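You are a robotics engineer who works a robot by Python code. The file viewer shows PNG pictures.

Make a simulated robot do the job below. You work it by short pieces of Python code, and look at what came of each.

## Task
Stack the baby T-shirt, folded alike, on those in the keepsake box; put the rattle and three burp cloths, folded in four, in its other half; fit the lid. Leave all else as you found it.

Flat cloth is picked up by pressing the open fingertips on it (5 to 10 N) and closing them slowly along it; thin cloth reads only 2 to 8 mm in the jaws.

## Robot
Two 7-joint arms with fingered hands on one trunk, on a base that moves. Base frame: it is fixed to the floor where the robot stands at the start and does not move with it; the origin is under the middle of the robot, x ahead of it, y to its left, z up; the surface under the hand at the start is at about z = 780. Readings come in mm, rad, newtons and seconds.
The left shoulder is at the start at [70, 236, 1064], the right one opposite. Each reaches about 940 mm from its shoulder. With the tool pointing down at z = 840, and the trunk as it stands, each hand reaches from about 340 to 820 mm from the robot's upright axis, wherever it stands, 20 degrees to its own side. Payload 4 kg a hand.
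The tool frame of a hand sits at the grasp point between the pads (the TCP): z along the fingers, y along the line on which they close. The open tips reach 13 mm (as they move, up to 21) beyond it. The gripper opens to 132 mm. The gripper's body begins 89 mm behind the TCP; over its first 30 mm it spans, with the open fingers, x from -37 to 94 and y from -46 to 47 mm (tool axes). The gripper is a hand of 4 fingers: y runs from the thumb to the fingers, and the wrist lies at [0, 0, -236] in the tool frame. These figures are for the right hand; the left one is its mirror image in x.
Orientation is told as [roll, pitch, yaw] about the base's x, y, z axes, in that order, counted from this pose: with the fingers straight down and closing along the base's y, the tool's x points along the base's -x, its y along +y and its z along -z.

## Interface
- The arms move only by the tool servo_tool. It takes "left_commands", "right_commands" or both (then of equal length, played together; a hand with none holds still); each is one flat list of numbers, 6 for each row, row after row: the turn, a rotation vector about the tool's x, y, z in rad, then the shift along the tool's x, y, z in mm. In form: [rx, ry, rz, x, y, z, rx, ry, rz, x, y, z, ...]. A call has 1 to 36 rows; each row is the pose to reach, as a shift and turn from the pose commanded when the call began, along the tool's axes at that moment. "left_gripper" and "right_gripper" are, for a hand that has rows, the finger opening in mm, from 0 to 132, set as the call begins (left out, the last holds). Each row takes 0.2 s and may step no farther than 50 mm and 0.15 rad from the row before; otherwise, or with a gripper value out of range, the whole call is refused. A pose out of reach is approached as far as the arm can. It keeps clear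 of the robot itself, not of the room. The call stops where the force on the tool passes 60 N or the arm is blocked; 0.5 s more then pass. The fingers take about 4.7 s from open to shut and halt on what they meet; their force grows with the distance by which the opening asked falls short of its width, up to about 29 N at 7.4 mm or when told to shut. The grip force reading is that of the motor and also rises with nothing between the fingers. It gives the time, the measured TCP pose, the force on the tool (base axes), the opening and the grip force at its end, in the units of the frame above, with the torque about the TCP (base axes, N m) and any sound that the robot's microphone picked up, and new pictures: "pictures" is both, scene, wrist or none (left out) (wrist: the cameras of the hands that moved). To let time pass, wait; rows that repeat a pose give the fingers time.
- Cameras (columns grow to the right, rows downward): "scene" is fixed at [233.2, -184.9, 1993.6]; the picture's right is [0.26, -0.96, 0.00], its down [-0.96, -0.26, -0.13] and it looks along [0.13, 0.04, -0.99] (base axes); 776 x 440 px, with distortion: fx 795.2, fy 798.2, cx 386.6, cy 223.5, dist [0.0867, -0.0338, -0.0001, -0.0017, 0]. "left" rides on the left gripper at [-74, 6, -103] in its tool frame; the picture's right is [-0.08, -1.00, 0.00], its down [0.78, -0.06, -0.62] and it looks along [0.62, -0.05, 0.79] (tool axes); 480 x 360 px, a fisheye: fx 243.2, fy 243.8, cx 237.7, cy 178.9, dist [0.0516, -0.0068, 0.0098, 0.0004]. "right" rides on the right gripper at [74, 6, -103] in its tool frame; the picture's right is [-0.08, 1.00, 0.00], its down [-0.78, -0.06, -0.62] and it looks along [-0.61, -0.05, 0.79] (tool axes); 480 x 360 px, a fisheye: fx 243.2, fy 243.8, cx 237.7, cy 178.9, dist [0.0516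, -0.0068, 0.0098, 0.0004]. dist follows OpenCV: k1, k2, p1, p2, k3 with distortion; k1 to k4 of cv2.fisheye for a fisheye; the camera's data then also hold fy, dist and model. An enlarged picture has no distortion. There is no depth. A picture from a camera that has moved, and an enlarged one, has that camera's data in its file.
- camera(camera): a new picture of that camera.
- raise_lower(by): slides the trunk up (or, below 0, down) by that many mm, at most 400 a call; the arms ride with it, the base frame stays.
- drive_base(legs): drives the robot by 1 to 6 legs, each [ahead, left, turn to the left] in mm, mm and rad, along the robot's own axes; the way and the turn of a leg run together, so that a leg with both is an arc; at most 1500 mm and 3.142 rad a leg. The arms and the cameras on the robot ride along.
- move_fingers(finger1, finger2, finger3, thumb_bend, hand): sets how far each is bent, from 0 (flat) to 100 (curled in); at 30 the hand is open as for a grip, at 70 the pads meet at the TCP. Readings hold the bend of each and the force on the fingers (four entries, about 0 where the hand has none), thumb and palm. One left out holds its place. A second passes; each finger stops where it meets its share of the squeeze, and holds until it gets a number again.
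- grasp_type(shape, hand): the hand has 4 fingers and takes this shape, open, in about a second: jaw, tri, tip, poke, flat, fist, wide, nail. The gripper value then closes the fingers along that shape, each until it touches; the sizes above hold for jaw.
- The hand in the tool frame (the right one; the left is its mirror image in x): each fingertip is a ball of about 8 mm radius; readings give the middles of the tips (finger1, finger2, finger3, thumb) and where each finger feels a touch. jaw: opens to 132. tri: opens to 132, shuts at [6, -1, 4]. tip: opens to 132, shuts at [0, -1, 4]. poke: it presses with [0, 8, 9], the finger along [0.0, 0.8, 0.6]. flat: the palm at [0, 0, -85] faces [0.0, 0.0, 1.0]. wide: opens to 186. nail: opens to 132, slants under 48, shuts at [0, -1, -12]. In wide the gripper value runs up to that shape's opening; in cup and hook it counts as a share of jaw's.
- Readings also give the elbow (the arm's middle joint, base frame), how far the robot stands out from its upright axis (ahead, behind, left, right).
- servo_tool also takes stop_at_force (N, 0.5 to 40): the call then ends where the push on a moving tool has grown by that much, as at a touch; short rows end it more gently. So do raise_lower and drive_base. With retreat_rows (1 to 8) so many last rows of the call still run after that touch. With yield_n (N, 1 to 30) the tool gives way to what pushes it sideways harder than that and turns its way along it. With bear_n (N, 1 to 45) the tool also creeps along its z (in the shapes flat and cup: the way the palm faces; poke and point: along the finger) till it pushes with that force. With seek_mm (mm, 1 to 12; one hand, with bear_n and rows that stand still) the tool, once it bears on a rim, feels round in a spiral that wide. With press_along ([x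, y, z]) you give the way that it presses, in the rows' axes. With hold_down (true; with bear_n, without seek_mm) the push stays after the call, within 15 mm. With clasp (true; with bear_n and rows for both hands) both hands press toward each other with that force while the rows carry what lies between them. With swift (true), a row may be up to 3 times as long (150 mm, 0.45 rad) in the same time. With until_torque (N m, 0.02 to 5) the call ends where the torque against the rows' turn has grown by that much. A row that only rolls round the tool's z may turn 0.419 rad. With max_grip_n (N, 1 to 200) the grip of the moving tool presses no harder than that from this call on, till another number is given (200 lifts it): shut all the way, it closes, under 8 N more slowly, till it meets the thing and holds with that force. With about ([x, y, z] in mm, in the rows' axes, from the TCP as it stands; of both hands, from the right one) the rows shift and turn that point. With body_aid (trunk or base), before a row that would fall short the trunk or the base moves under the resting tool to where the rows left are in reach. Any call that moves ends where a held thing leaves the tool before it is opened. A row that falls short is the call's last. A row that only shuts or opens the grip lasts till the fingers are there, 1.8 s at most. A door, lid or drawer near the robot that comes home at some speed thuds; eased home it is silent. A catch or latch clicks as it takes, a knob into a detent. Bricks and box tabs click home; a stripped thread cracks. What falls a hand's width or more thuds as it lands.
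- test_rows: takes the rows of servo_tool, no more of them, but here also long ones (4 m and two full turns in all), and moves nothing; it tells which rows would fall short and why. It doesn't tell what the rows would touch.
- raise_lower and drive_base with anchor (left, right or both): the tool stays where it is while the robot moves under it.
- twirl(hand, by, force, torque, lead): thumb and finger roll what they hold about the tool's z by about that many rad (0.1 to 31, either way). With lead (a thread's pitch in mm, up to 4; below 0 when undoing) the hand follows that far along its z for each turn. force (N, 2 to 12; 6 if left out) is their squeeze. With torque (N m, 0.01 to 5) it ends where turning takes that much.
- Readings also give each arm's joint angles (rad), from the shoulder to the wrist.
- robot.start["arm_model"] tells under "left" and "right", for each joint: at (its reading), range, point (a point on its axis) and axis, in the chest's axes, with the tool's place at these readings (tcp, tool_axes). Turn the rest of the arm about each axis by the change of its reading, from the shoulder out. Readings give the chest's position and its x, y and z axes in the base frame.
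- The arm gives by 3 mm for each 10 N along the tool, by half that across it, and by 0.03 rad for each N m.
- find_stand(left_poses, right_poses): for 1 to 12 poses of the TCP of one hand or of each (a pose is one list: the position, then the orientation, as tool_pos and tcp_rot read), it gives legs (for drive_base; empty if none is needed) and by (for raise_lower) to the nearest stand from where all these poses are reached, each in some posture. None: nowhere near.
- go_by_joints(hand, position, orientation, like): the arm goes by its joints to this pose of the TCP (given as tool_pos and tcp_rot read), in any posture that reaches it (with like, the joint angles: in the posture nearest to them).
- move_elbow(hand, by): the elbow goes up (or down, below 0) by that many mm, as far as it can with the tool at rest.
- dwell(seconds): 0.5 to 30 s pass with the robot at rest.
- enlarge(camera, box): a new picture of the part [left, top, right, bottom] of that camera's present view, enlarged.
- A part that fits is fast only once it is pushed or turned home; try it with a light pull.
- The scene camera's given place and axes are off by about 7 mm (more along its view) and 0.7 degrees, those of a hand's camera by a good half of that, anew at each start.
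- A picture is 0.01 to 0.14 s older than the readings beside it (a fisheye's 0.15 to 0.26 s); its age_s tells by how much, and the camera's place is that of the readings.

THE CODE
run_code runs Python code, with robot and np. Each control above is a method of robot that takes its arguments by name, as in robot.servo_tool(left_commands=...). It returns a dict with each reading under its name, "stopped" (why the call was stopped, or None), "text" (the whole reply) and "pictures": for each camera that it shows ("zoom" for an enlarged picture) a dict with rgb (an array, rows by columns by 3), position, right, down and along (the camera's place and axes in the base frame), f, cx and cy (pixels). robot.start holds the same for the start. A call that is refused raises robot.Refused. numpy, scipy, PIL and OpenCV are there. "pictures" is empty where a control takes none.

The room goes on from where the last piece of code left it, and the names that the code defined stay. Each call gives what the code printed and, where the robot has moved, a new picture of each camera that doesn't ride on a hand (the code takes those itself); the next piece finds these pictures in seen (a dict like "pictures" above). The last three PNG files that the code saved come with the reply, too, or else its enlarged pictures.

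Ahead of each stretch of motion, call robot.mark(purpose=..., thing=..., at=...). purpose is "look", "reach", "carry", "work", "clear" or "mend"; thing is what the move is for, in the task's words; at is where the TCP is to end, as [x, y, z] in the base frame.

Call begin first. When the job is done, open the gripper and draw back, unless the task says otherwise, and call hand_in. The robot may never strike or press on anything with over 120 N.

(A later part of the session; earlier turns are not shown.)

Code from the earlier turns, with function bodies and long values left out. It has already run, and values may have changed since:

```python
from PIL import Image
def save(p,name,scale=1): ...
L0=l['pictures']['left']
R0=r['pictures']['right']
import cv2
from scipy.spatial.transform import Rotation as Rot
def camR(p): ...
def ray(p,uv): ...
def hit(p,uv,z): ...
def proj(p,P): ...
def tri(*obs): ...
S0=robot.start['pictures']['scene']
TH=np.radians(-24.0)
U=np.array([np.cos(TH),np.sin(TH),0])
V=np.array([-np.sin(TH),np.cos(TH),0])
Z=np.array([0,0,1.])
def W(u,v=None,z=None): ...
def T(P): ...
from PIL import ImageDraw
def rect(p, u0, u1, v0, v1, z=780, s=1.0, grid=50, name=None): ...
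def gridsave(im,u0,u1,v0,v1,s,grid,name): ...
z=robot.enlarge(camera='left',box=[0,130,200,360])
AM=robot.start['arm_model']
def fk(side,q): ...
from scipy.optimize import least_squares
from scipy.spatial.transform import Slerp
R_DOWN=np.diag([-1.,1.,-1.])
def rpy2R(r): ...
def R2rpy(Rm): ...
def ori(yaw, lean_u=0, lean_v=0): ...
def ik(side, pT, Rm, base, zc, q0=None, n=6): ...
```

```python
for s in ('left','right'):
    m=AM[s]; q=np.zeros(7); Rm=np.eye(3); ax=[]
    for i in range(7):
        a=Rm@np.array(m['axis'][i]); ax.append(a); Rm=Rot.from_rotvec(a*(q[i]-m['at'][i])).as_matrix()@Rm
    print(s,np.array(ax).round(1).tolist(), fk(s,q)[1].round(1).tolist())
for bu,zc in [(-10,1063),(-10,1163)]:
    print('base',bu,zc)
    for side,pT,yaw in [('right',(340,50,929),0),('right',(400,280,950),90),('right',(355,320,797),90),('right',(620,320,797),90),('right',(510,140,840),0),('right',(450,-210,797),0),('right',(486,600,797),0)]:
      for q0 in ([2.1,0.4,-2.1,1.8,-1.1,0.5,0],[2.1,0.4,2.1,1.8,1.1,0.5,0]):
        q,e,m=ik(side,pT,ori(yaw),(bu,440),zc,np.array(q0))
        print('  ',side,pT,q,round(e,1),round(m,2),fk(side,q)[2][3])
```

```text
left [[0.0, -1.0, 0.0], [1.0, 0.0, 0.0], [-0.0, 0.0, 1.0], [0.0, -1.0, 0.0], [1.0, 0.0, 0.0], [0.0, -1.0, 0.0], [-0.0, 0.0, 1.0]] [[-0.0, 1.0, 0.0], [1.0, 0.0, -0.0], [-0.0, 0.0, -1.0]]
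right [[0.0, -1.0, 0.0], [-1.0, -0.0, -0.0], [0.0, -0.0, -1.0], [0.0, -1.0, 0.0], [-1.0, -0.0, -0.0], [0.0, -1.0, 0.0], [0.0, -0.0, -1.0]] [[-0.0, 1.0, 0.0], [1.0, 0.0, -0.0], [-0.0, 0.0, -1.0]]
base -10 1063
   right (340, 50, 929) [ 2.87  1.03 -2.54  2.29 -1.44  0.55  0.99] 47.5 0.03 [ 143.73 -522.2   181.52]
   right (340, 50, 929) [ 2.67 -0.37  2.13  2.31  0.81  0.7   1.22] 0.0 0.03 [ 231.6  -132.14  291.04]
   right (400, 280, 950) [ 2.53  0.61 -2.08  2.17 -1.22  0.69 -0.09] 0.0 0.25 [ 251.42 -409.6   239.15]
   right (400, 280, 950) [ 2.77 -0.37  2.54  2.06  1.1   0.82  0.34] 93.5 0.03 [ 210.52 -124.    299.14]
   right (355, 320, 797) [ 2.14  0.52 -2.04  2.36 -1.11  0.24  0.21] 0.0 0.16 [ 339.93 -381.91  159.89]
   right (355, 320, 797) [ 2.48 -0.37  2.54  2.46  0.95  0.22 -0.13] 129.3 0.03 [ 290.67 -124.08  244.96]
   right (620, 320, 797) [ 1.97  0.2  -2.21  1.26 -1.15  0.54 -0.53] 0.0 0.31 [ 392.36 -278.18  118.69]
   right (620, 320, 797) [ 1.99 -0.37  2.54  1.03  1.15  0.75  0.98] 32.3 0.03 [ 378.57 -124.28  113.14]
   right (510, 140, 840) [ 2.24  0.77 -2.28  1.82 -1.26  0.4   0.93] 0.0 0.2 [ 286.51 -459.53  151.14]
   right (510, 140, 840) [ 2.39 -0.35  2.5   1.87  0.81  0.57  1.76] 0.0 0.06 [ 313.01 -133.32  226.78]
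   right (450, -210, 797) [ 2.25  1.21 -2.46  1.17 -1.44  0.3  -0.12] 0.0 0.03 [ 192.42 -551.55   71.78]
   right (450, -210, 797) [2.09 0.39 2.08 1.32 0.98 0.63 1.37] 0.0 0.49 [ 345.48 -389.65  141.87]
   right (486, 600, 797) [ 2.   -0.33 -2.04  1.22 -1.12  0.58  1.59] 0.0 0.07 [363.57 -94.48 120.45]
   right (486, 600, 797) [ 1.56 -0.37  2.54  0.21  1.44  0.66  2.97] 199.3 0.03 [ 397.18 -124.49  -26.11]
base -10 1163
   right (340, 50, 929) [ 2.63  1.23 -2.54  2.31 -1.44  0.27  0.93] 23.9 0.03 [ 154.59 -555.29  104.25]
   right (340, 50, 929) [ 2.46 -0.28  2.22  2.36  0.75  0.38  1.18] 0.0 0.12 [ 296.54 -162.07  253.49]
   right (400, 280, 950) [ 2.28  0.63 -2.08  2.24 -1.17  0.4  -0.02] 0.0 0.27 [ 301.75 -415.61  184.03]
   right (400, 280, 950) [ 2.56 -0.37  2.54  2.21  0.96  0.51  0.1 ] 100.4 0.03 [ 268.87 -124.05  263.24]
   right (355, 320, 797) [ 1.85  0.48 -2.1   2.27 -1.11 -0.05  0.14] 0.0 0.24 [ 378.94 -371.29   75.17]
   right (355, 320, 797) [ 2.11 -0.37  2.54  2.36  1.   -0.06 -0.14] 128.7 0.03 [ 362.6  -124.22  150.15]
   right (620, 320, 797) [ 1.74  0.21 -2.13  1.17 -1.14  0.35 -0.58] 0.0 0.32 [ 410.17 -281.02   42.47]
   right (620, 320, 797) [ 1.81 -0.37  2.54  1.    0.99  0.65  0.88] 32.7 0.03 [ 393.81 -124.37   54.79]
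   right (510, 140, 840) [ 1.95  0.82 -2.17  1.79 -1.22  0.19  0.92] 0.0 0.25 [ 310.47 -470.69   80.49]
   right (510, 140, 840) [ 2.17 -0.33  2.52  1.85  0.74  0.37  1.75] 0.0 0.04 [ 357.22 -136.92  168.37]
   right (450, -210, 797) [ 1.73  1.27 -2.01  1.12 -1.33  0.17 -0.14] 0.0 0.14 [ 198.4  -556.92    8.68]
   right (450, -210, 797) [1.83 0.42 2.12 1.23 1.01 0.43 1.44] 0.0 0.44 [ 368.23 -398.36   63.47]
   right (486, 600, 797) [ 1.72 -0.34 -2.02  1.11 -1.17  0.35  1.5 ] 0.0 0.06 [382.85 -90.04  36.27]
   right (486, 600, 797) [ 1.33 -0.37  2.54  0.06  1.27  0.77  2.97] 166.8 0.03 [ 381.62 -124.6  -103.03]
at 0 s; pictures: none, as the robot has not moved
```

```python
ST=dict(robot.start)
def upd(r,show=True):
    global ST
    for k,v in r.items():
        if k not in ('pictures','text'): ST[k]=v
    if show: rep(r)
    return r
def pose(s): return np.array(ST[s+'_tool_pos'],float), rpy2R(ST[s+'_tcp_rot'])
def rep(r):
    print('t',r.get('clock'),'stopped',r.get('stopped'))
    for s in ('left','right'):
        if s+'_tool_pos' not in r: continue
        p,Rm=pose(s); y=T(Rm[:,1]); z=T(Rm[:,2])
        print(' ',s[0],T(p).round(1),'yaw %.1f'%np.degrees(np.arctan2(-y[0],y[1])),'z',z.round(2),'F',T(r[s+'_contact_force']).round(1),'w',r[s+'_gripper_width'],'g',r[s+'_grasp_force'],'ff',r[s+'_finger forces'],'q',np.round(r[s+'_joint angles'],2).tolist())
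    extra=[l for l in r['text'].split('\n') if not any(l.startswith(k) for k in ('left_','right_','clock','trunk travel','robot x','stands out','chest '))]
    if extra: print('  |',' | '.join(extra))
def drive_to(u,v,head=TH,**kw):
    x,y,h=ST['robot x, y, heading']; d=W(u,v,0)[:2]-np.array([x,y]); dh=head-h
    a=-(h+dh/2); c,s=np.cos(a),np.sin(a); k=np.sinc(dh/2/np.pi)
    leg=[float((c*d[0]-s*d[1])/k),float((s*d[0]+c*d[1])/k),float(dh)]
    r=upd(robot.drive_base(legs=[leg],**kw)); x,y,h=ST['robot x, y, heading']; print('base',T([x,y,0]),np.degrees(h),'chest z',ST['chest position'][2]); return r
def mark(purpose,thing,pT): robot.mark(purpose=purpose,thing=thing,at=[float(round(x,1)) for x in W(pT)])
mark('reach','baby T-shirt',(420,450,1117))
upd(robot.raise_lower(by=100))
r=drive_to(-10,440)
```

```text
t 1.8 stopped None
  l [ 444.   203.6 1116.2] yaw 23.5 z [ 0.  0. -1.] F [-0.1  0.1 -0.2] w 132.0 g 0.1 ff [0.0, 0.0, 0.0, 0.1, 0.0, 0.0] q [2.5, 0.11, -2.04, 1.59, -1.22, 0.92, -1.73]
  r [ 530.8 -202.1 1028.4] yaw 23.7 z [ 0. -0. -1.] F [-0.1 -0.2  0. ] w 132.0 g 0.1 ff [0.1, 0.0, 0.0, 0.1, 0.1, 0.0] q [-0.1, 2.28, 0.22, 2.13, -1.21, 0.62, 0.8]
t 4.9 stopped None
  l [ 475.2  445.7 1117.2] yaw -0.4 z [-0. -0. -1.] F [-0.3  0.2 -0.1] w 132.0 g 0.0 ff [0.1, 0.0, 0.1, 0.1, 0.0, 0.0] q [2.5, 0.11, -2.04, 1.59, -1.22, 0.92, -1.73]
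  r [ 390.4   39.9 1029.6] yaw -0.2 z [-0. -0. -1.] F [ 0.  -0.1  0.2] w 132.0 g 0.0 ff [0.1, 0.0, 0.1, 0.1, 0.2, 0.0] q [-0.1, 2.29, 0.22, 2.13, -1.21, 0.63, 0.8]
base [-13.48 434.48   0.  ] -24.006931615981493 chest z 1163.3
at 5 s; pictures: scene
```

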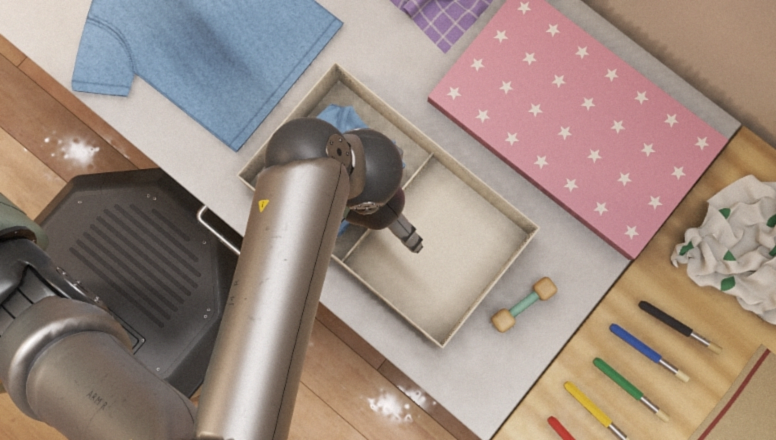

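```python
def cam(c): return robot.camera(camera=c)['pictures'][c]
def zoom(c,box): return robot.enlarge(camera=c,box=[int(b) for b in box])['pictures']['zoom']
def sharp(c,u0,u1,v0,v1,z=782,s=2.0,name=None,grid=50,tile=130,base=None):
    # rectified mosaic out of enlarged tiles
    p=base or cam(c); Hh,Ww=p['rgb'].shape[:2]
    im=rect(p,u0,u1,v0,v1,z,s); H,Wd=im.shape[:2]
    uu=u1-(np.arange(H)+.5)/s; vv=v1-(np.arange(Wd)+.5)/s
    UU,VV=np.meshgrid(uu,vv,indexing='ij'); P=(UU[...,None]*U+VV[...,None]*V+Z*z).reshape(-1,3)
    q=proj(p,P); ok=(q[:,0]>=0)&(q[:,0]<Ww)&(q[:,1]>=0)&(q[:,1]<Hh)&(im.reshape(-1,3).sum(1)>0)
    x0,y0=q[ok].min(0); x1,y1=q[ok].max(0)
    tw=tile*(1.76 if c=='scene' else 1)
    nx=int(np.ceil((x1-x0)/tw)); ny=int(np.ceil((y1-y0)/tile)); xs=np.linspace(x0,x1,nx+1); ys=np.linspace(y0,y1,ny+1)
    out=im.reshape(-1,3).copy(); tiles=[]
    for i in range(nx):
        for j in range(ny):
            m=ok&(q[:,0]>=xs[i])&(q[:,0]<=xs[i+1])&(q[:,1]>=ys[j])&(q[:,1]<=ys[j+1])
            if m.sum()<50: continue
            zp=zoom(c,[max(0,xs[i]-6),max(0,ys[j]-6),min(Ww,xs[i+1]+6),min(Hh,ys[j+1]+6)]); tiles.append(zp)
            qq=proj(zp,P).astype(np.float32); h,w=zp['rgb'].shape[:2]
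            m&=(qq[:,0]>=0)&(qq[:,0]<=w-1)&(qq[:,1]>=0)&(qq[:,1]<=h-1)
            rr=cv2.remap(zp['rgb'],qq[:,0].reshape(H,Wd),qq[:,1].reshape(H,Wd),cv2.INTER_LINEAR).reshape(-1,3)
            out[m]=rr[m]
    out=out.reshape(H,Wd,3)
    if name: gridsave(out,u0,u1,v0,v1,s,grid,name)
    return dict(im=out,p=p,tiles=tiles,box=(u0,u1,v0,v1),s=s,z=z)
import time
t0=time.time()
A=sharp('scene',240,900,-320,720,s=1.4,name='a.png'); print(time.time()-t0)
B=sharp('left',240,700,200,800,s=2,name='b.png'); print(time.time()-t0)
C=sharp('right',240,920,-320,820,s=1.3,name='c.png'); print(time.time()-t0)
S1=A; L1=B; R1=C
```

```text
8.070868015289307
12.422287464141846
20.30486750602722
at 5 s; pictures: a.png, b.png, c.png
```

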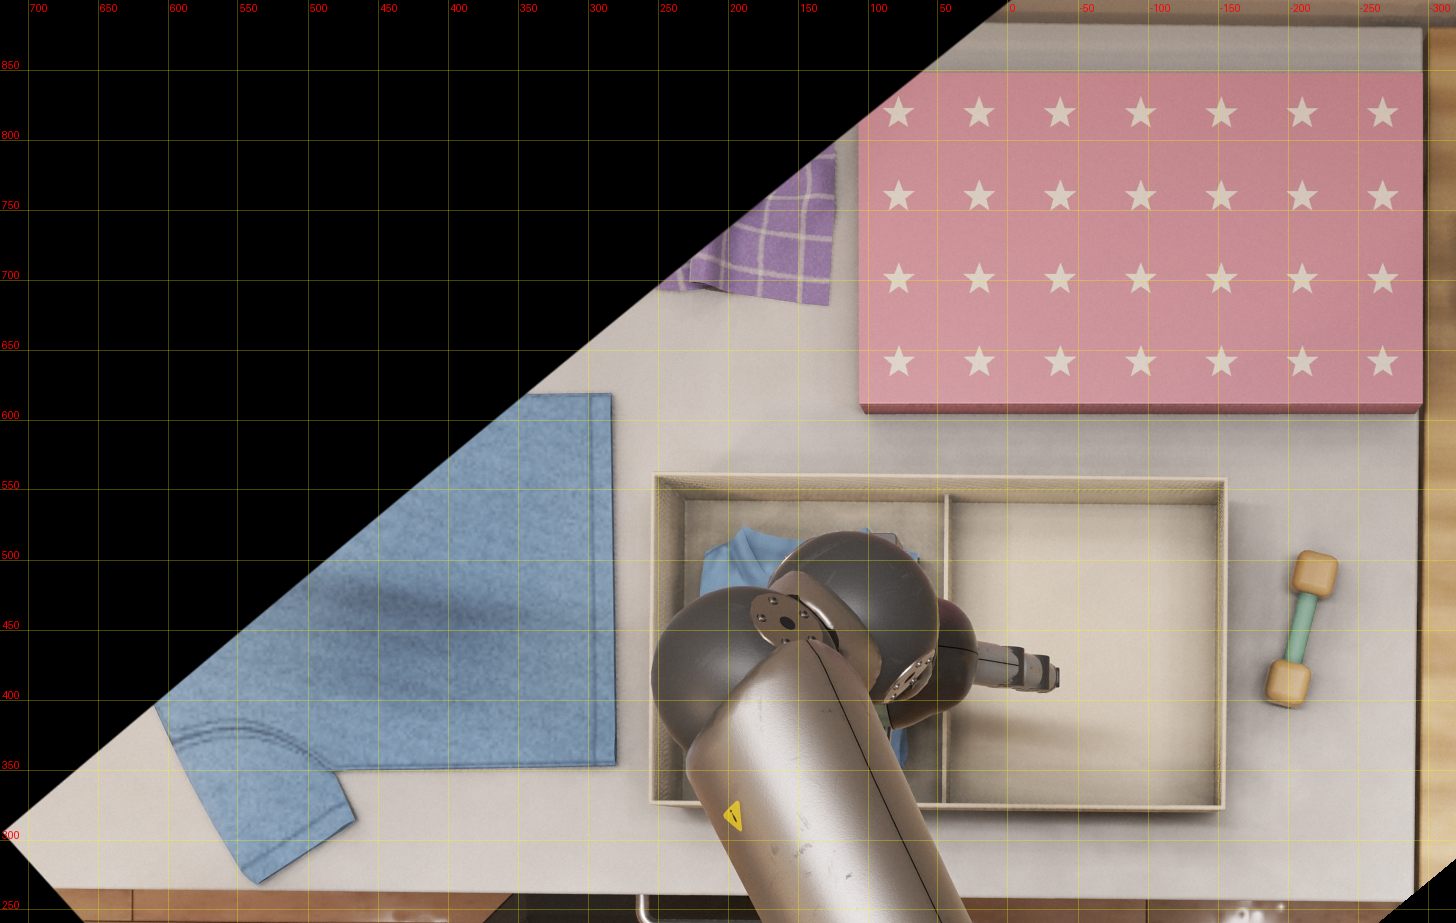

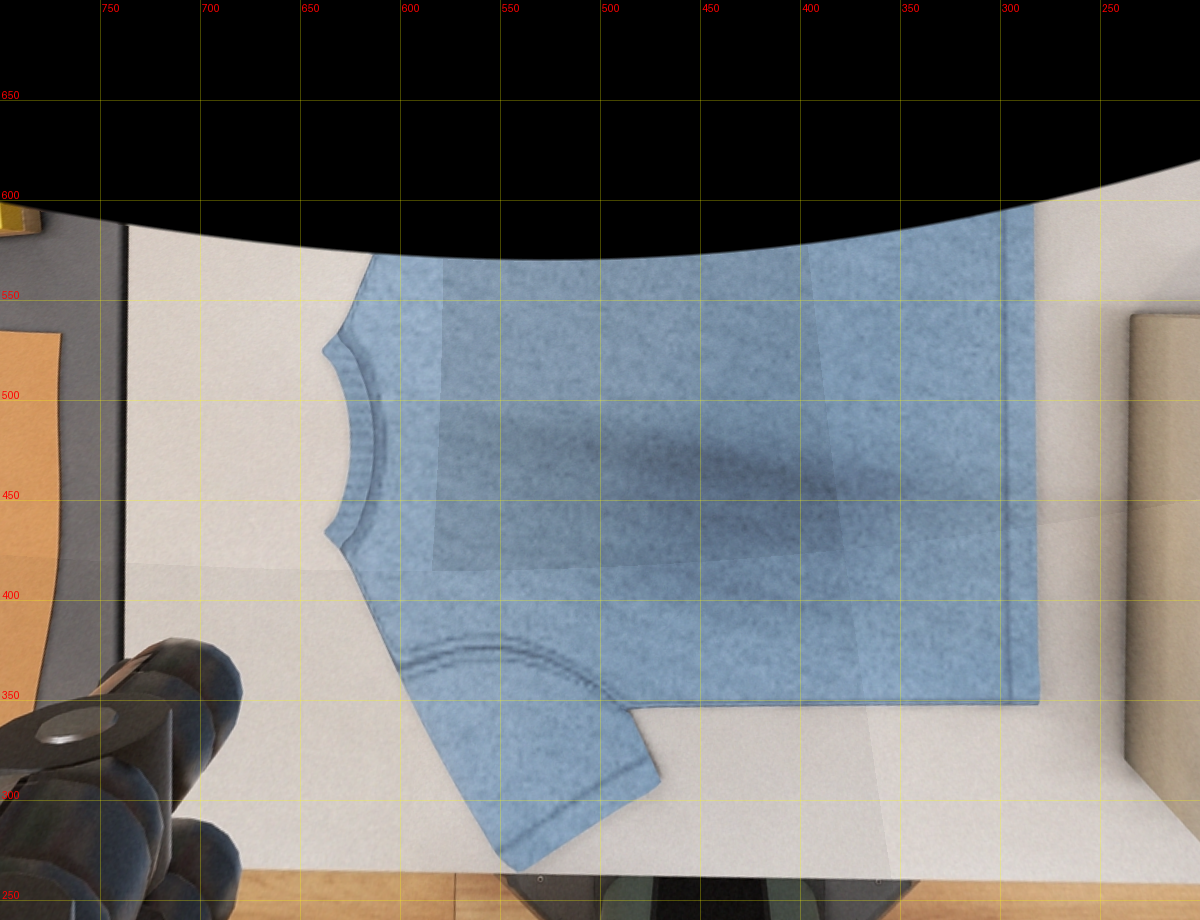

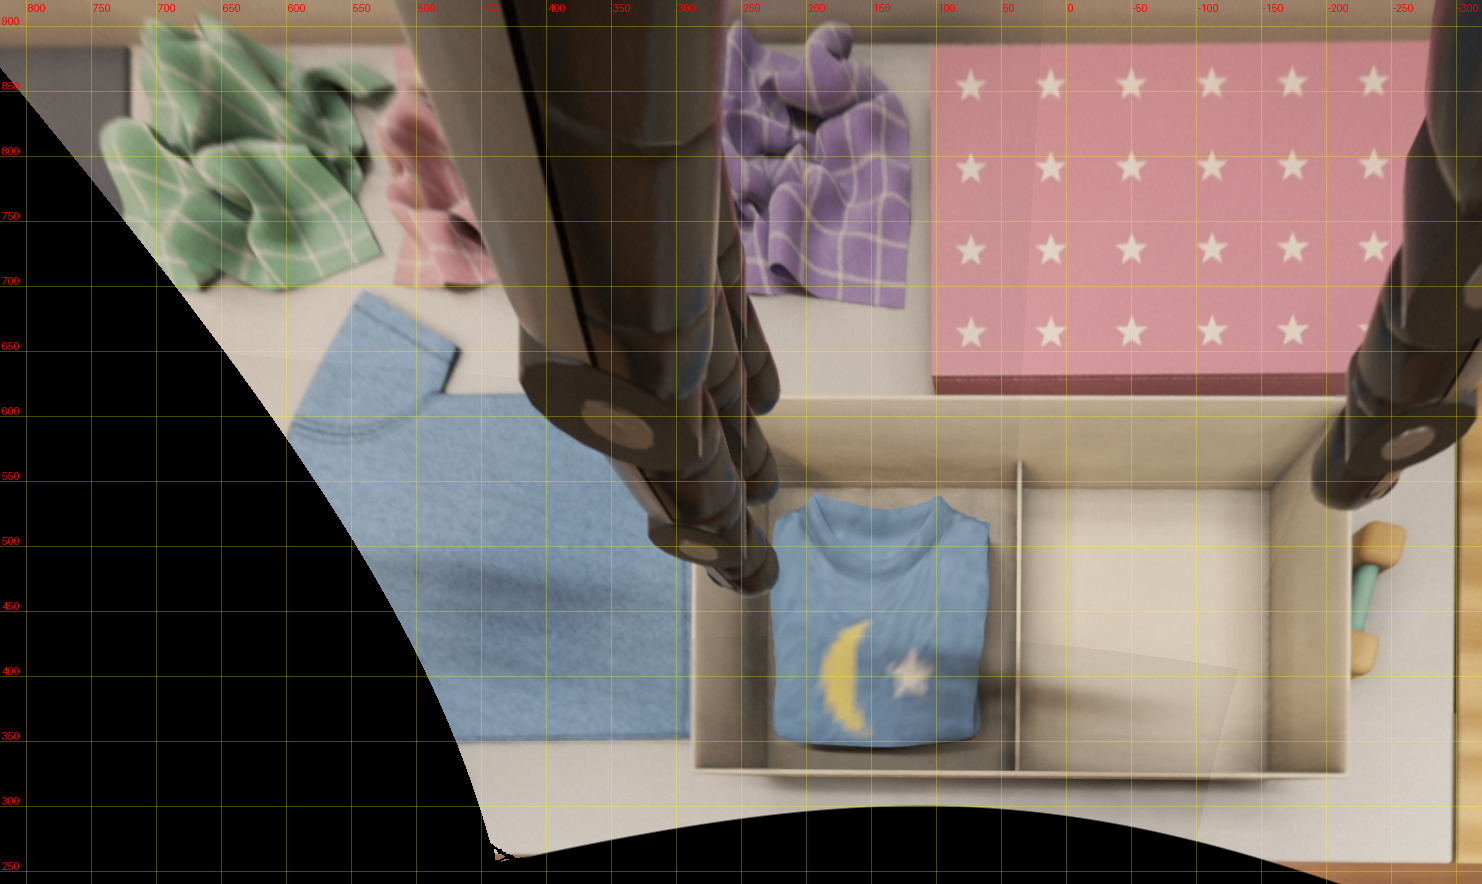

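```python
from scipy.interpolate import PchipInterpolator
def cmdpose(s):
    p,Rm=pose(s); F=np.array(ST[s+'_contact_force'],float)
    if np.linalg.norm(F)>2.5:
        z=Rm[:,2]; Fz=(F@z)*z; p=p-0.3*Fz-0.15*(F-Fz)
    return p,Rm
def mkpath(s,wps):
    p0,R0_=cmdpose(s); P=[p0]; Rs=[R0_]
    for w in wps:
        if isinstance(w,tuple) and len(w)==2: pT,Rm=w
        else: pT,Rm=w,None
        P.append(W(pT)); Rs.append(Rs[-1] if Rm is None else Rm)
    return np.array(P),Rs
def seglen(P,Rs,k=250):
    return np.array([max(np.linalg.norm(P[i+1]-P[i]),k*Rot.from_matrix(Rs[i+1]@Rs[i].T).magnitude(),0.5) for i in range(len(P)-1)])
def ease(N,ramp=2.5):
    t=np.arange(N)+.5; v=np.minimum(1,np.minimum(t+.3,N-t+.3)/ramp); c=np.cumsum(v); return c/c[-1]
def torows(s,poses):
    p0,R0_=cmdpose(s); out=[]
    for p,Rm in poses: out+=list(Rot.from_matrix(R0_.T@Rm).as_rotvec())+list(R0_.T@(p-p0))
    return [float(round(x,4)) for x in out]
def plan(left=None,right=None,step=35,minrows=1,hold=0):
    d={s:mkpath(s,w) for s,w in (('left',left),('right',right)) if w is not None}
    Ls={s:seglen(*d[s]) for s in d}
    if len(d)==2 and len(Ls['left'])==len(Ls['right']):
        m=np.maximum(Ls['left'],Ls['right']); Ls={'left':m,'right':m}
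    N=max(minrows,int(np.ceil(max(L.sum() for L in Ls.values())/step+1.5)))
    while True:
        e=ease(N); res={}; good=True
        for s in d:
            P,Rs=d[s]; k=np.r_[0,np.cumsum(Ls[s])]; k/=k[-1]
            pp=PchipInterpolator(k,P,axis=0)(e); rr=Slerp(k,Rot.from_matrix(np.array(Rs)))(np.clip(e,0,1)).as_matrix()
            a=np.vstack([P[:1],pp]); b=np.concatenate([np.array(Rs[:1]),rr])
            if np.linalg.norm(np.diff(a,axis=0),axis=1).max()>48 or max(Rot.from_matrix(b[i+1]@b[i].T).magnitude() for i in range(N))>0.146: good=False
            res[s]=list(zip(pp,rr))+[(pp[-1],rr[-1])]*hold
        if good: return res
        N+=1
def play(res,lg=None,rg=None,show=True,**kw):
    N=len(next(iter(res.values()))); i=0
    while i<N:
        n=N-i if N-i<=36 else int(np.ceil((N-i)/np.ceil((N-i)/36)))
        a={s+'_commands':torows(s,res[s][i:i+n]) for s in res}
        if i==0:
            if lg is not None: a['left_gripper']=lg
            if rg is not None: a['right_gripper']=rg
        r=upd(robot.servo_tool(**a,**kw),show and i+n>=N); i+=n
        if r['stopped']:
            if i<N: rep(r)
            break
    return r
def go(left=None,right=None,step=35,minrows=1,hold=0,**kw): return play(plan(left,right,step,minrows,hold),**kw)
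def test(left=None,right=None,step=45):
    res=plan(left,right,step); a={}
    for s in res:
        ps=res[s]
        if len(ps)>36: ps=[ps[int(i)] for i in np.linspace(0,len(ps)-1,36)]
        a[s+'_commands']=torows(s,ps)
    print(robot.test_rows(**a)['text'])
mark('reach','baby T-shirt',(365,300,990))
r=upd(robot.go_by_joints(hand='right',position=[float(x) for x in W(365,300,990)],orientation=[float(x) for x in R2rpy(ori(90))],like=[2.3,0.6,-2.08,2.25,-1.15,0.4,0.0]))
test(left=[((310,520,900),ori(90)),(298,515,820)],right=[((360,311,900),ori(90)),(359,311,820)])
```

```text
t 11.6 stopped None
  l [ 475.3  445.3 1117.2] yaw -0.4 z [-0. -0. -1.] F [ 0.3 -0.2  0. ] w 132.0 g 0.0 ff [0.0, 0.1, 0.0, 0.1, 0.0, 0.0] q [2.5, 0.11, -2.04, 1.59, -1.22, 0.92, -1.73]
  r [364.7 300.1 990.2] yaw 90.0 z [ 0.  0. -1.] F [ 0.1  0.  -0.2] w 132.0 g 0.0 ff [0.0, 0.0, 0.0, 0.1, 0.0, 0.0] q [2.41, 0.6, -2.01, 2.34, -1.14, 0.52, 0.14]
every row is in reach
left fingertips at the last pose, as now bent (base frame): [[423.0, 402.0, 815.0], [414.0, 381.0, 815.0], [404.0, 360.0, 815.0], [551.0, 319.0, 816.0]]
right fingertips at the last pose, as now bent (base frame): [[377.0, 147.0, 815.0], [387.0, 168.0, 815.0], [396.0, 189.0, 815.0], [523.0, 107.0, 816.0]]
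at 12 s; pictures: scene
```

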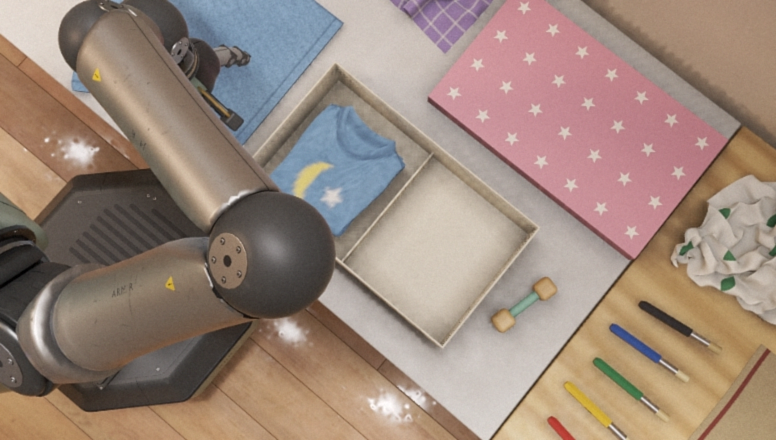

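```python
REF=sharp('scene',300,580,-180,280,z=820,s=3,name='a.png',tile=80)
mark('reach','baby T-shirt',(298,515,822))
r=go(left=[((315,520,930),ori(90)),(298,515,822)],right=[((359,310,900),ori(90)),(357,311,822)],step=25,lg=36,rg=36)
print(ST['left_fingertips'],ST['right_fingertips'],ST['left_bend'])
save(cam('left'),'b.png',2); save(cam('right'),'c.png',2)
```

```text
t 16.9 stopped None
  l [297.7 515.8 822.1] yaw 89.9 z [-0. -0. -1.] F [ 0.1  0.  -0.4] w 35.6 g 0.1 ff [0.1, 0.0, 0.0, 0.1, 0.0, 0.0] q [1.91, 0.31, -2.01, 2.42, -1.11, -0.02, 0.46]
  r [357.  311.7 821.6] yaw 89.8 z [-0. -0. -1.] F [-0.1  0.2  0.4] w 36.5 g 0.1 ff [0.1, 0.1, 0.1, 0.1, 0.0, 0.1] q [2.03, 0.45, -2.2, 2.32, -1.0, 0.03, 0.18]
  | left joints allow a turn about the tool's z of: [3.491, -2.443] | right joints allow a turn about the tool's z of: [2.793, -3.142]
[[-22.8, 24.9, 4.7], [1.0, 25.7, 4.9], [23.0, 25.3, 5.0], [-0.2, -27.8, 4.2]] [[23.5, 26.3, 5.4], [0.4, 25.9, 5.3], [-23.2, 25.9, 5.0], [0.2, -27.1, 4.1]] [59.0, 59.0, 59.0, 59.0]
at 17 s; pictures: scene, a.png, b.png, c.png
```

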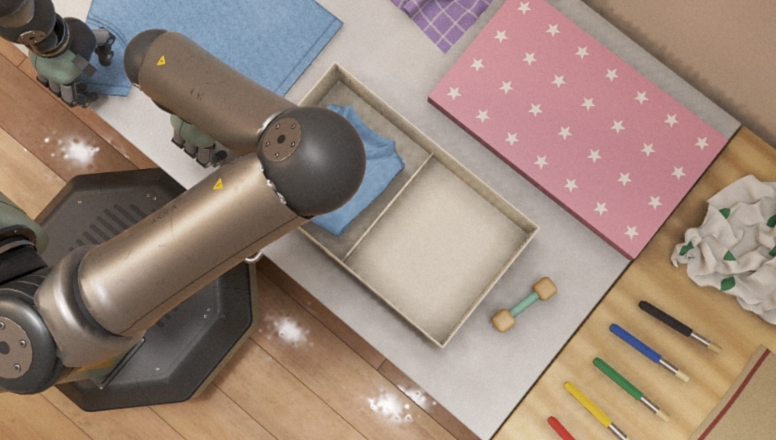

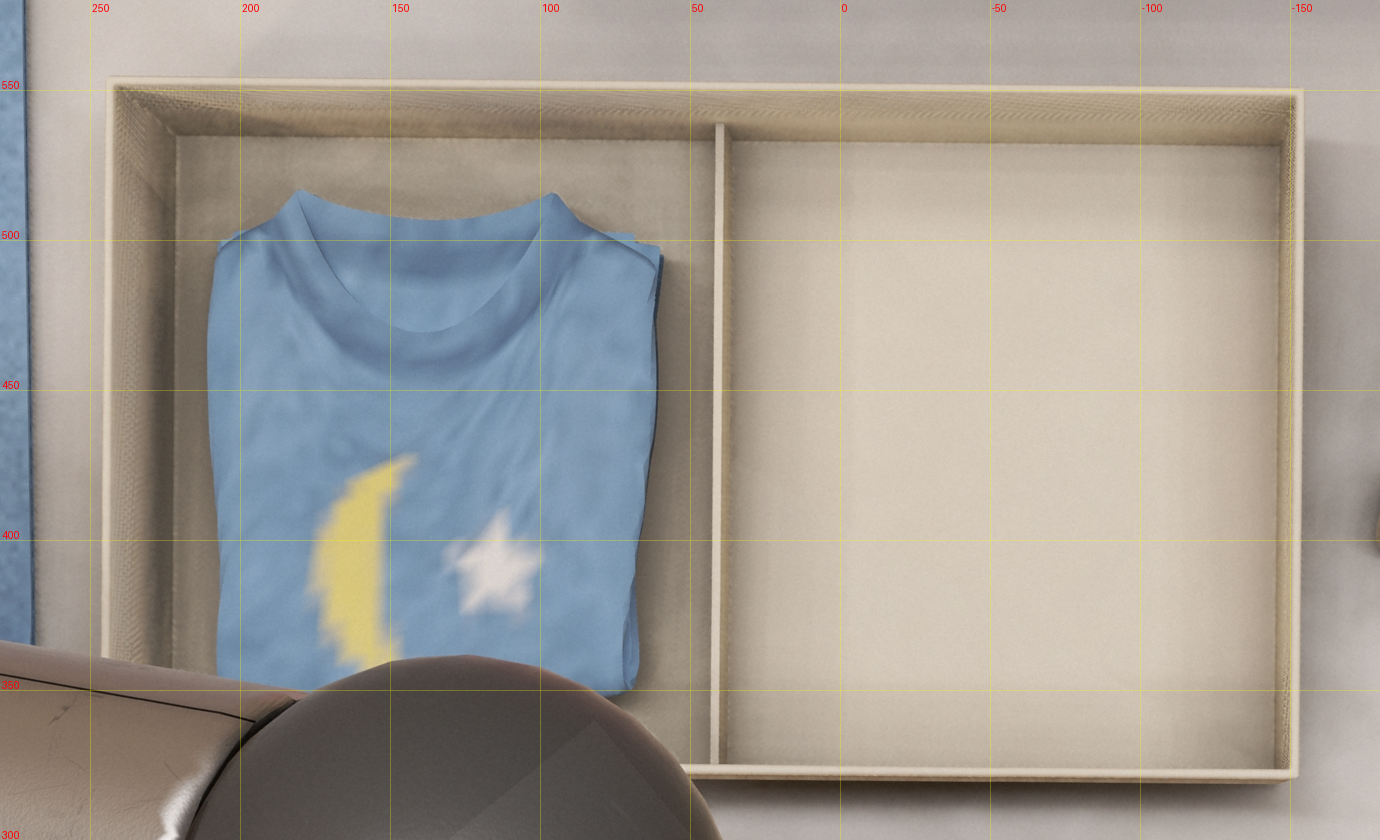

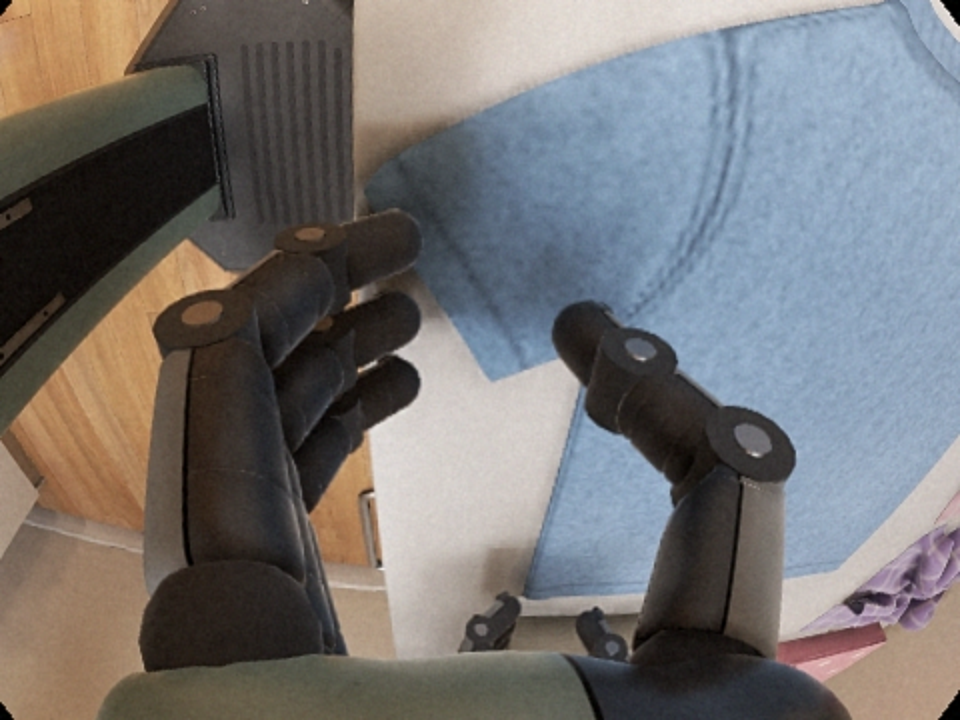

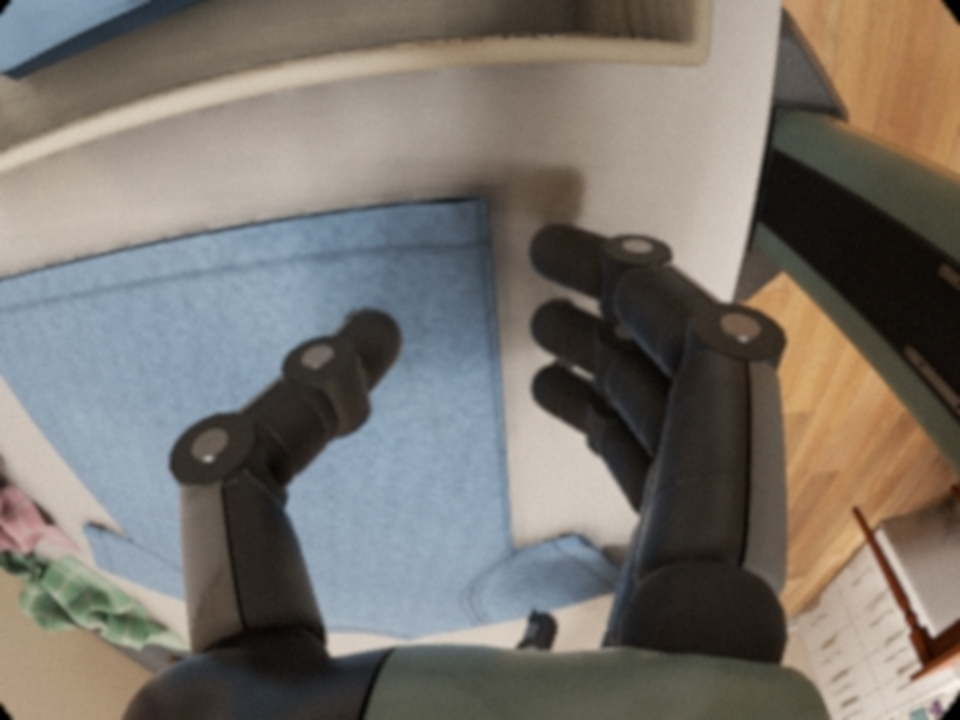

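```python
def tips(s):
    p,Rm=pose(s); return T(p+np.array(ST[s+'_fingertips'])@Rm.T)
pr=cam('right'); pl=cam('left')
print('hem corner by right cam',T(hit(pr,(487/2,200/2),783)),'armpit',T(hit(pr,(512/2,550/2),783)))
print('cuff by left cam',T(hit(pl,[(365/2,190/2),(493/2,380/2)],783)),'table edge',T(hit(pl,(353/2,150/2),780)))
r=go(left=[(299,515,799)],right=[(357,311,799)],step=10)
r=upd(robot.servo_tool(left_commands=[0]*6*5,right_commands=[0]*6*5,bear_n=7))
print(tips('left'),tips('right'))
```

```text
hem corner by right cam [351.18 287.3  783.  ] armpit [349.75 485.89 783.  ]
cuff by left cam [[261.12 540.48 783.  ]
 [307.69 467.41 783.  ]] table edge [257.02 552.35 780.  ]
t 18.2 stopped None
  l [299.1 515.3 799.5] yaw 89.9 z [-0.  0. -1.] F [ 0.2  0.3 -0.2] w 35.6 g 0.2 ff [0.0, 0.0, 0.0, 0.0, 0.0, 0.0] q [1.85, 0.29, -2.05, 2.38, -1.1, -0.09, 0.43]
  r [356.6 310.4 799.4] yaw 89.8 z [-0. -0. -1.] F [ 0.  -0.1  0.1] w 36.5 g 0.1 ff [0.0, 0.0, 0.0, 0.0, 0.0, 0.1] q [1.93, 0.47, -2.18, 2.29, -1.04, -0.04, 0.15]
  | left joints allow a turn about the tool's z of: [3.491, -2.618] | right joints allow a turn about the tool's z of: [2.793, -3.142]
t 19.6 stopped None
  l [298.7 515.4 794.2] yaw 89.9 z [-0.  0. -1.] F [0.4 0.7 6.1] w 36.3 g 0.1 ff [0.0, 0.0, 0.0, 0.1, 0.0, 0.0] q [1.84, 0.29, -2.06, 2.37, -1.1, -0.1, 0.42]
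  r [356.9 310.9 795.1] yaw 89.7 z [ 0.01 -0.   -1.  ] F [-0.1 -0.6  7.9] w 36.3 g 0.1 ff [0.1, 0.0, 0.0, 0.0, 0.1, 0.0] q [1.92, 0.46, -2.18, 2.29, -1.03, -0.06, 0.16]
  | left joints allow a turn about the tool's z of: [3.491, -2.618] | right joints allow a turn about the tool's z of: [2.793, -3.142]
[[273.82 538.17 789.55]
 [273.   514.38 789.35]
 [273.38 492.38 789.25]
 [326.5  515.53 789.94]] [[330.51 287.55 789.61]
 [331.02 310.65 789.62]
 [331.13 334.25 789.83]
 [384.01 310.59 791.19]]
at 20 s; pictures: scene
```

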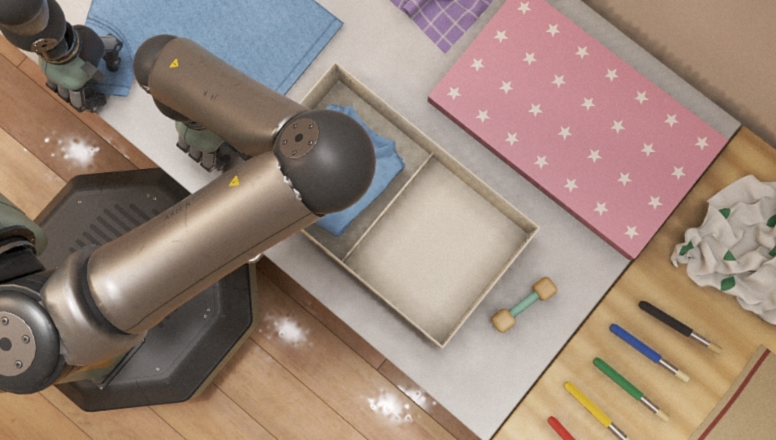

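```python
def pinch(shift,n=7,extra=3,bear=7,**kw):
    # shift: {side: table-frame vector over which the TCP moves while the fingers shut}
    a={}
    for s,d in shift.items():
        p,Rm=pose(s); dl=Rm.T@W(d[0],d[1],0); rows=[]
        for i in range(n+extra): rows+=[0,0,0]+[float(round(x*min(1,(i+1)/n),3)) for x in dl]
        a[s+'_commands']=rows; a[s+'_gripper']=0
    return upd(robot.servo_tool(bear_n=bear,**a,**kw))
mark('work','baby T-shirt',(316,515,794))
r=pinch({'left':(17,0),'right':(17,0)})
print(tips('left'),tips('right'))
save(zoom('left',[140,60,340,240]),'b.png',1.5); save(zoom('right',[140,60,340,240]),'c.png',1.5)
```

```text
t 22.1 stopped None
  l [317.1 514.8 794.8] yaw 89.9 z [-0. -0. -1.] F [ 1.8 -0.6  6.8] w 0.0 g 28.9 ff [0.0, 0.0, 0.0, 0.0, 0.1, 0.1] q [1.84, 0.31, -2.06, 2.33, -1.09, -0.08, 0.36]
  r [374.4 311.3 795.3] yaw 89.7 z [ 0. -0. -1.] F [1.3 0.8 6. ] w 0.0 g 28.6 ff [0.0, 3.0, 0.0, 0.1, 0.1, 0.1] q [1.92, 0.47, -2.18, 2.24, -1.03, -0.02, 0.1]
  | left joints allow a turn about the tool's z of: [3.316, -2.618] | right joints allow a turn about the tool's z of: [2.967, -3.142]
[[327.16 537.79 796.73]
 [303.02 515.2  788.53]
 [330.21 491.89 796.02]
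 [321.33 514.49 792.69]] [[380.13 287.69 795.46]
 [365.47 311.45 788.77]
 [377.27 334.1  793.16]
 [382.36 311.47 792.92]]
at 22 s; pictures: scene, b.png, c.png
```

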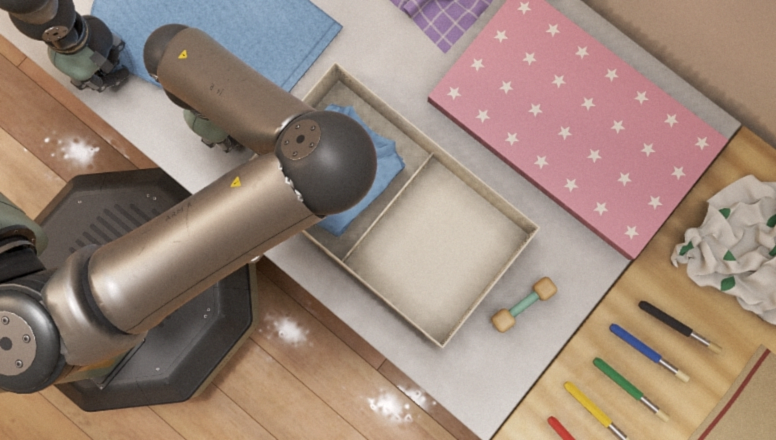

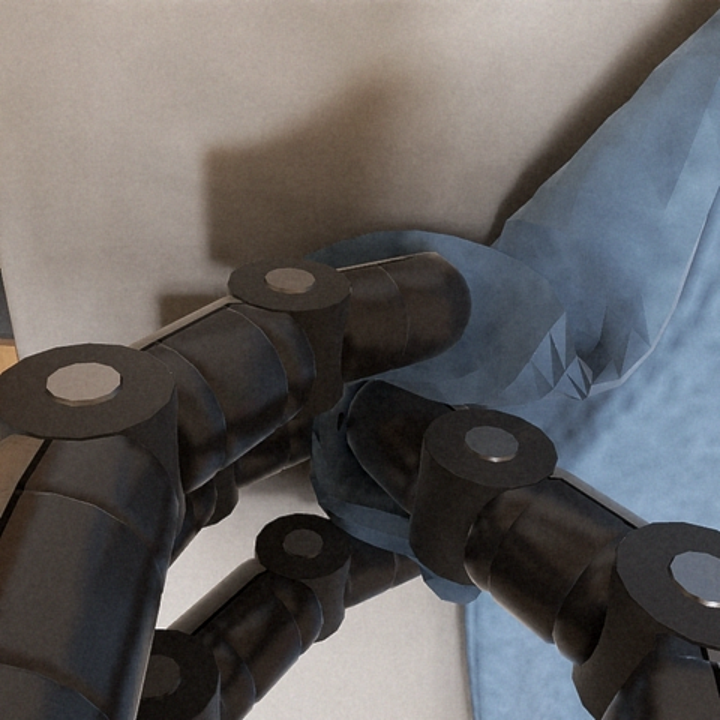

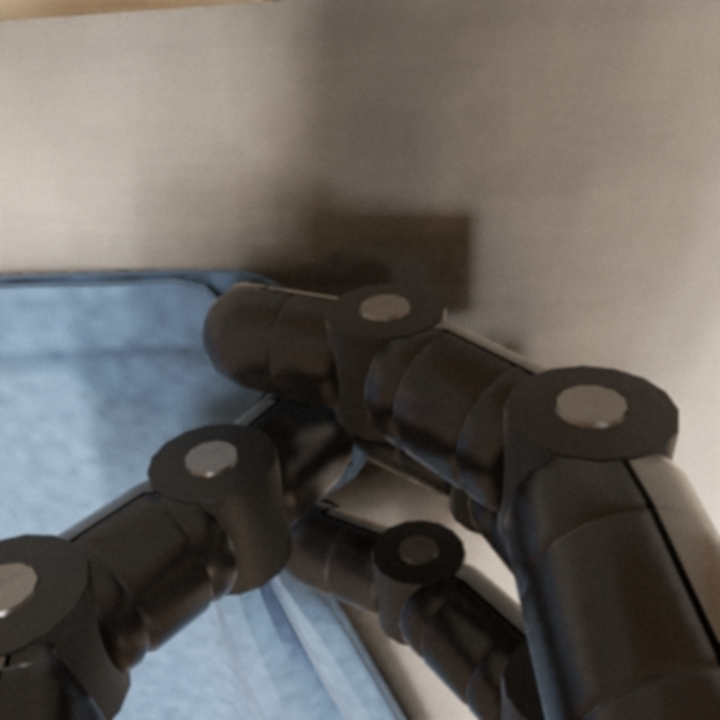

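```python
save(cam('left'),'a.png',2); save(cam('right'),'b.png',2); save(zoom('scene',[0,0,300,200]),'c.png',1.5)
print(ST['left_bend'],ST['right_bend']); print(r['text'])
```

```text
[78.0, 66.0, 79.0, 70.0] [76.0, 69.0, 75.0, 71.0]
clock: 22.1
left_tool_pos: [499.1, 341.3, 794.8]
left_tcp_rot: [0.002, 0.002, 1.151]
left_contact_force: [1.4, -1.3, 6.8]
left_mean force: [0.55, -0.57, 7.76]
left_ft_torque: [0.06, 0.06, 0.0]
left_gripper_width: 0.0
left_grasp_force: 28.9
left_shape: jaw
left_bend: [78.0, 66.0, 79.0, 70.0]
left_finger forces: [0.0, 0.0, 0.0, 0.0, 0.1, 0.1]
left_fingertips: [[-23.0, -10.0, -2.0], [-0.4, 14.1, 6.3], [22.9, -13.1, -1.2], [0.3, -4.2, 2.1]]
left_joint angles: [1.843, 0.309, -2.065, 2.325, -1.094, -0.079, 0.358]
left_elbow: [660.8, 531.2, 1240.9]
right_tool_pos: [468.7, 132.1, 795.3]
right_tcp_rot: [-0.003, 0.002, 1.147]
right_contact_force: [1.5, 0.2, 6.0]
right_mean force: [0.21, -0.18, 8.34]
right_ft_torque: [0.02, -0.03, 0.02]
right_gripper_width: 0.0
right_grasp_force: 28.6
right_shape: jaw
right_bend: [76.0, 69.0, 75.0, 71.0]
right_finger forces: [0.0, 3.0, 0.0, 0.1, 0.1, 0.1]
right_fingertips: [[23.6, -5.8, -0.1], [-0.1, 9.0, 6.5], [-22.8, -2.7, 2.1], [-0.2, -7.9, 2.4]]
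right_touch: [-, [-2.9, 8.4, 15.5], -, -]
right_joint angles: [1.918, 0.466, -2.182, 2.236, -1.035, -0.023, 0.103]
right_elbow: [363.9, -84.9, 1256.0]
left joints allow a turn about the tool's z of: [3.316, -2.618]
right joints allow a turn about the tool's z of: [2.967, -3.142]
trunk travel left (down, up): [-643.0, 297.0]
robot x, y, heading: [164.5, 402.4, -0.419]
stands out: [470.0, 290.0, 390.0, 440.0]
chest position: [170.1, 404.2, 1163.5]
chest axes: [[0.914, -0.4057, -0.0031], [0.4057, 0.914, 0.0002], [0.0027, -0.0014, 1.0]]
at 22 s; pictures: a.png, b.png, c.png
```

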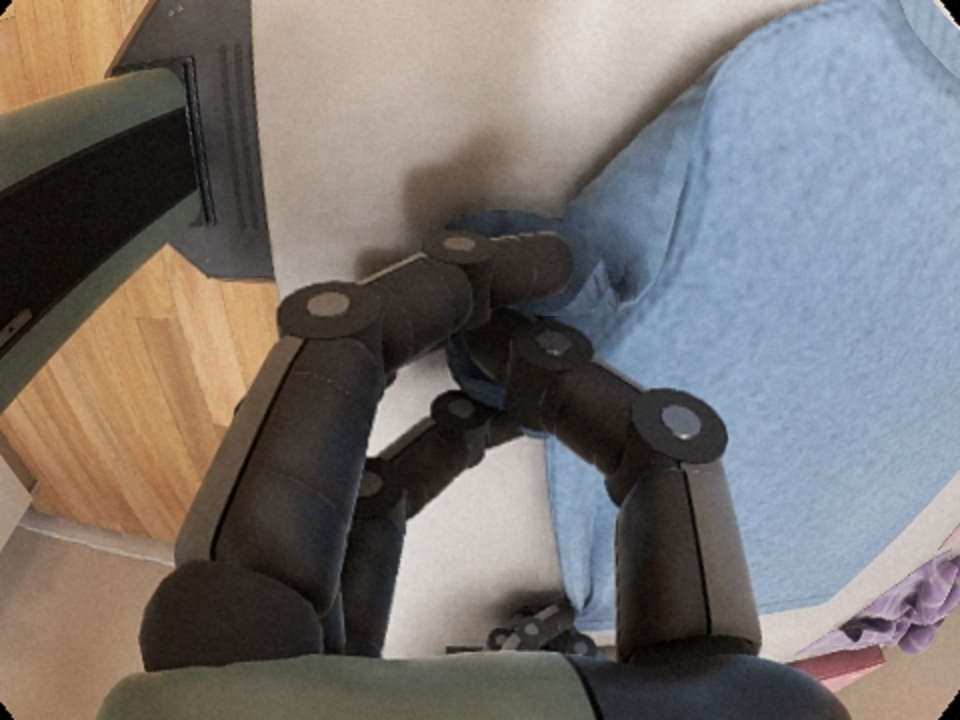

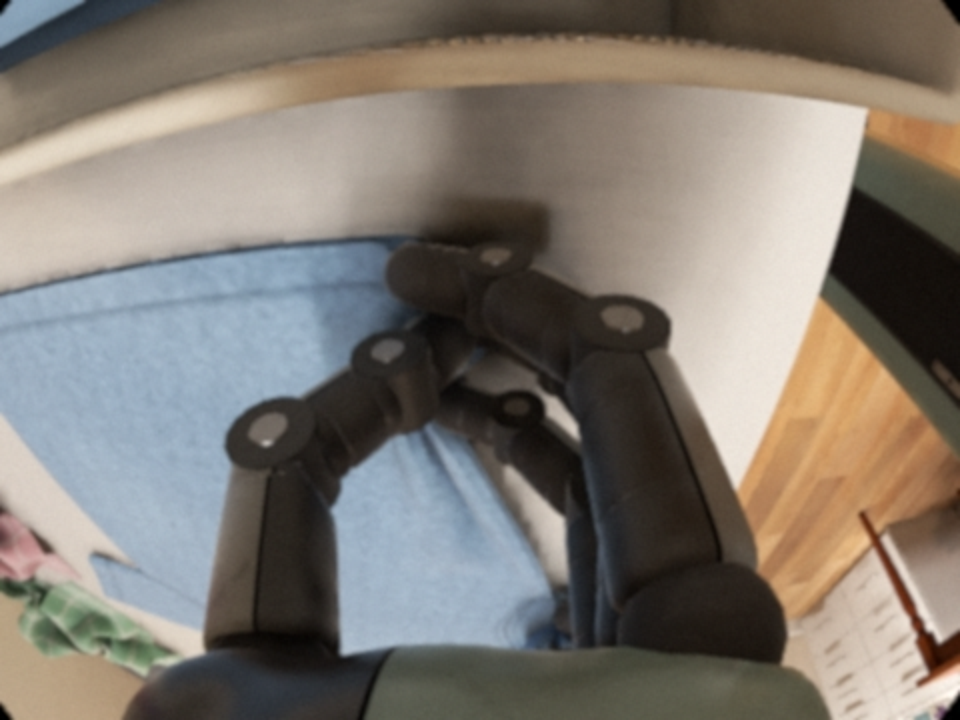

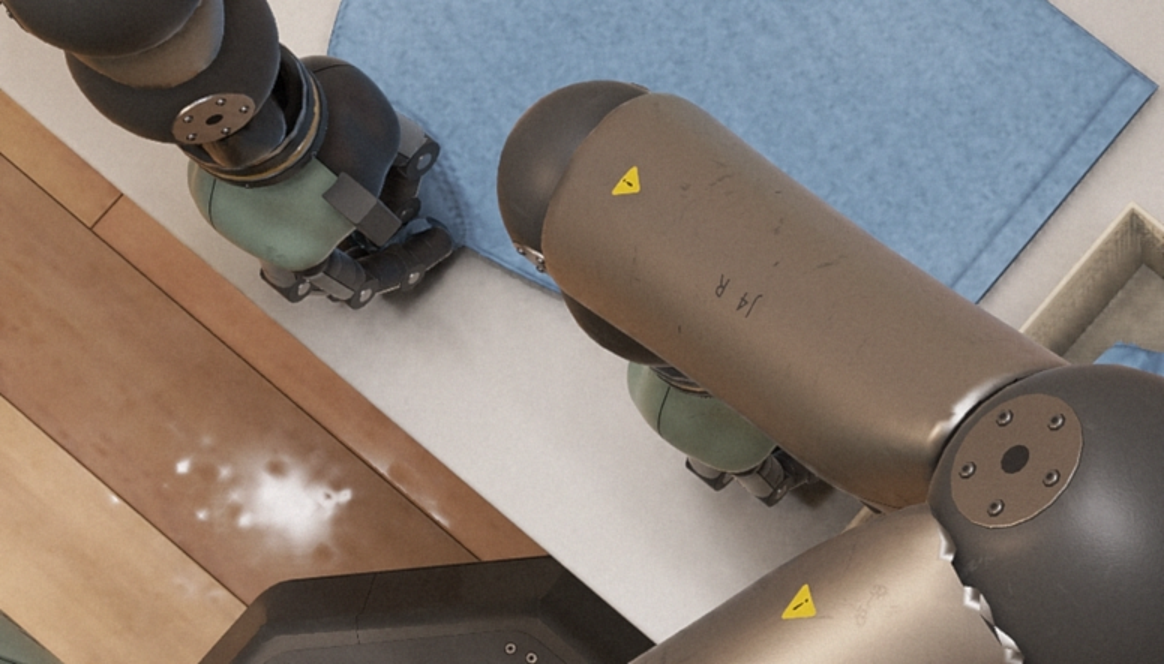

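```python
mark('work','baby T-shirt',(495,515,805))
r=go(left=[(325,515,825),(365,515,860)],right=[(377,311,808),(388,311,822)],step=12)
print(tips('left'),tips('right'))
save(cam('left'),'a.png',2); save(cam('right'),'b.png',2); save(zoom('scene',[0,0,300,200]),'c.png',1.5)
```

```text
t 25.1 stopped None
  l [363.7 515.  859.5] yaw 89.8 z [-0.  0. -1.] F [ 0.1 -1.2 -0.6] w 0.0 g 29.5 ff [0.1, 0.0, 0.0, 0.0, 0.1, 0.0] q [1.98, 0.38, -1.97, 2.26, -1.15, 0.14, 0.25]
  r [387.4 310.4 821.3] yaw 89.8 z [-0. -0. -1.] F [-0.4  1.1  0.4] w 0.0 g 28.8 ff [0.0, 0.0, 0.0, 0.0, 0.1, 0.0] q [1.97, 0.49, -2.15, 2.22, -1.06, 0.06, 0.08]
  | left joints allow a turn about the tool's z of: [3.316, -2.793] | right joints allow a turn about the tool's z of: [2.967, -3.142]
[[374.45 537.8  861.68]
 [346.74 515.61 851.73]
 [376.67 491.79 861.37]
 [361.06 514.95 861.11]] [[398.95 287.08 823.22]
 [373.32 310.36 813.13]
 [396.43 333.69 821.74]
 [387.64 310.82 820.8 ]]
at 25 s; pictures: scene, a.png, b.png, c.png
```

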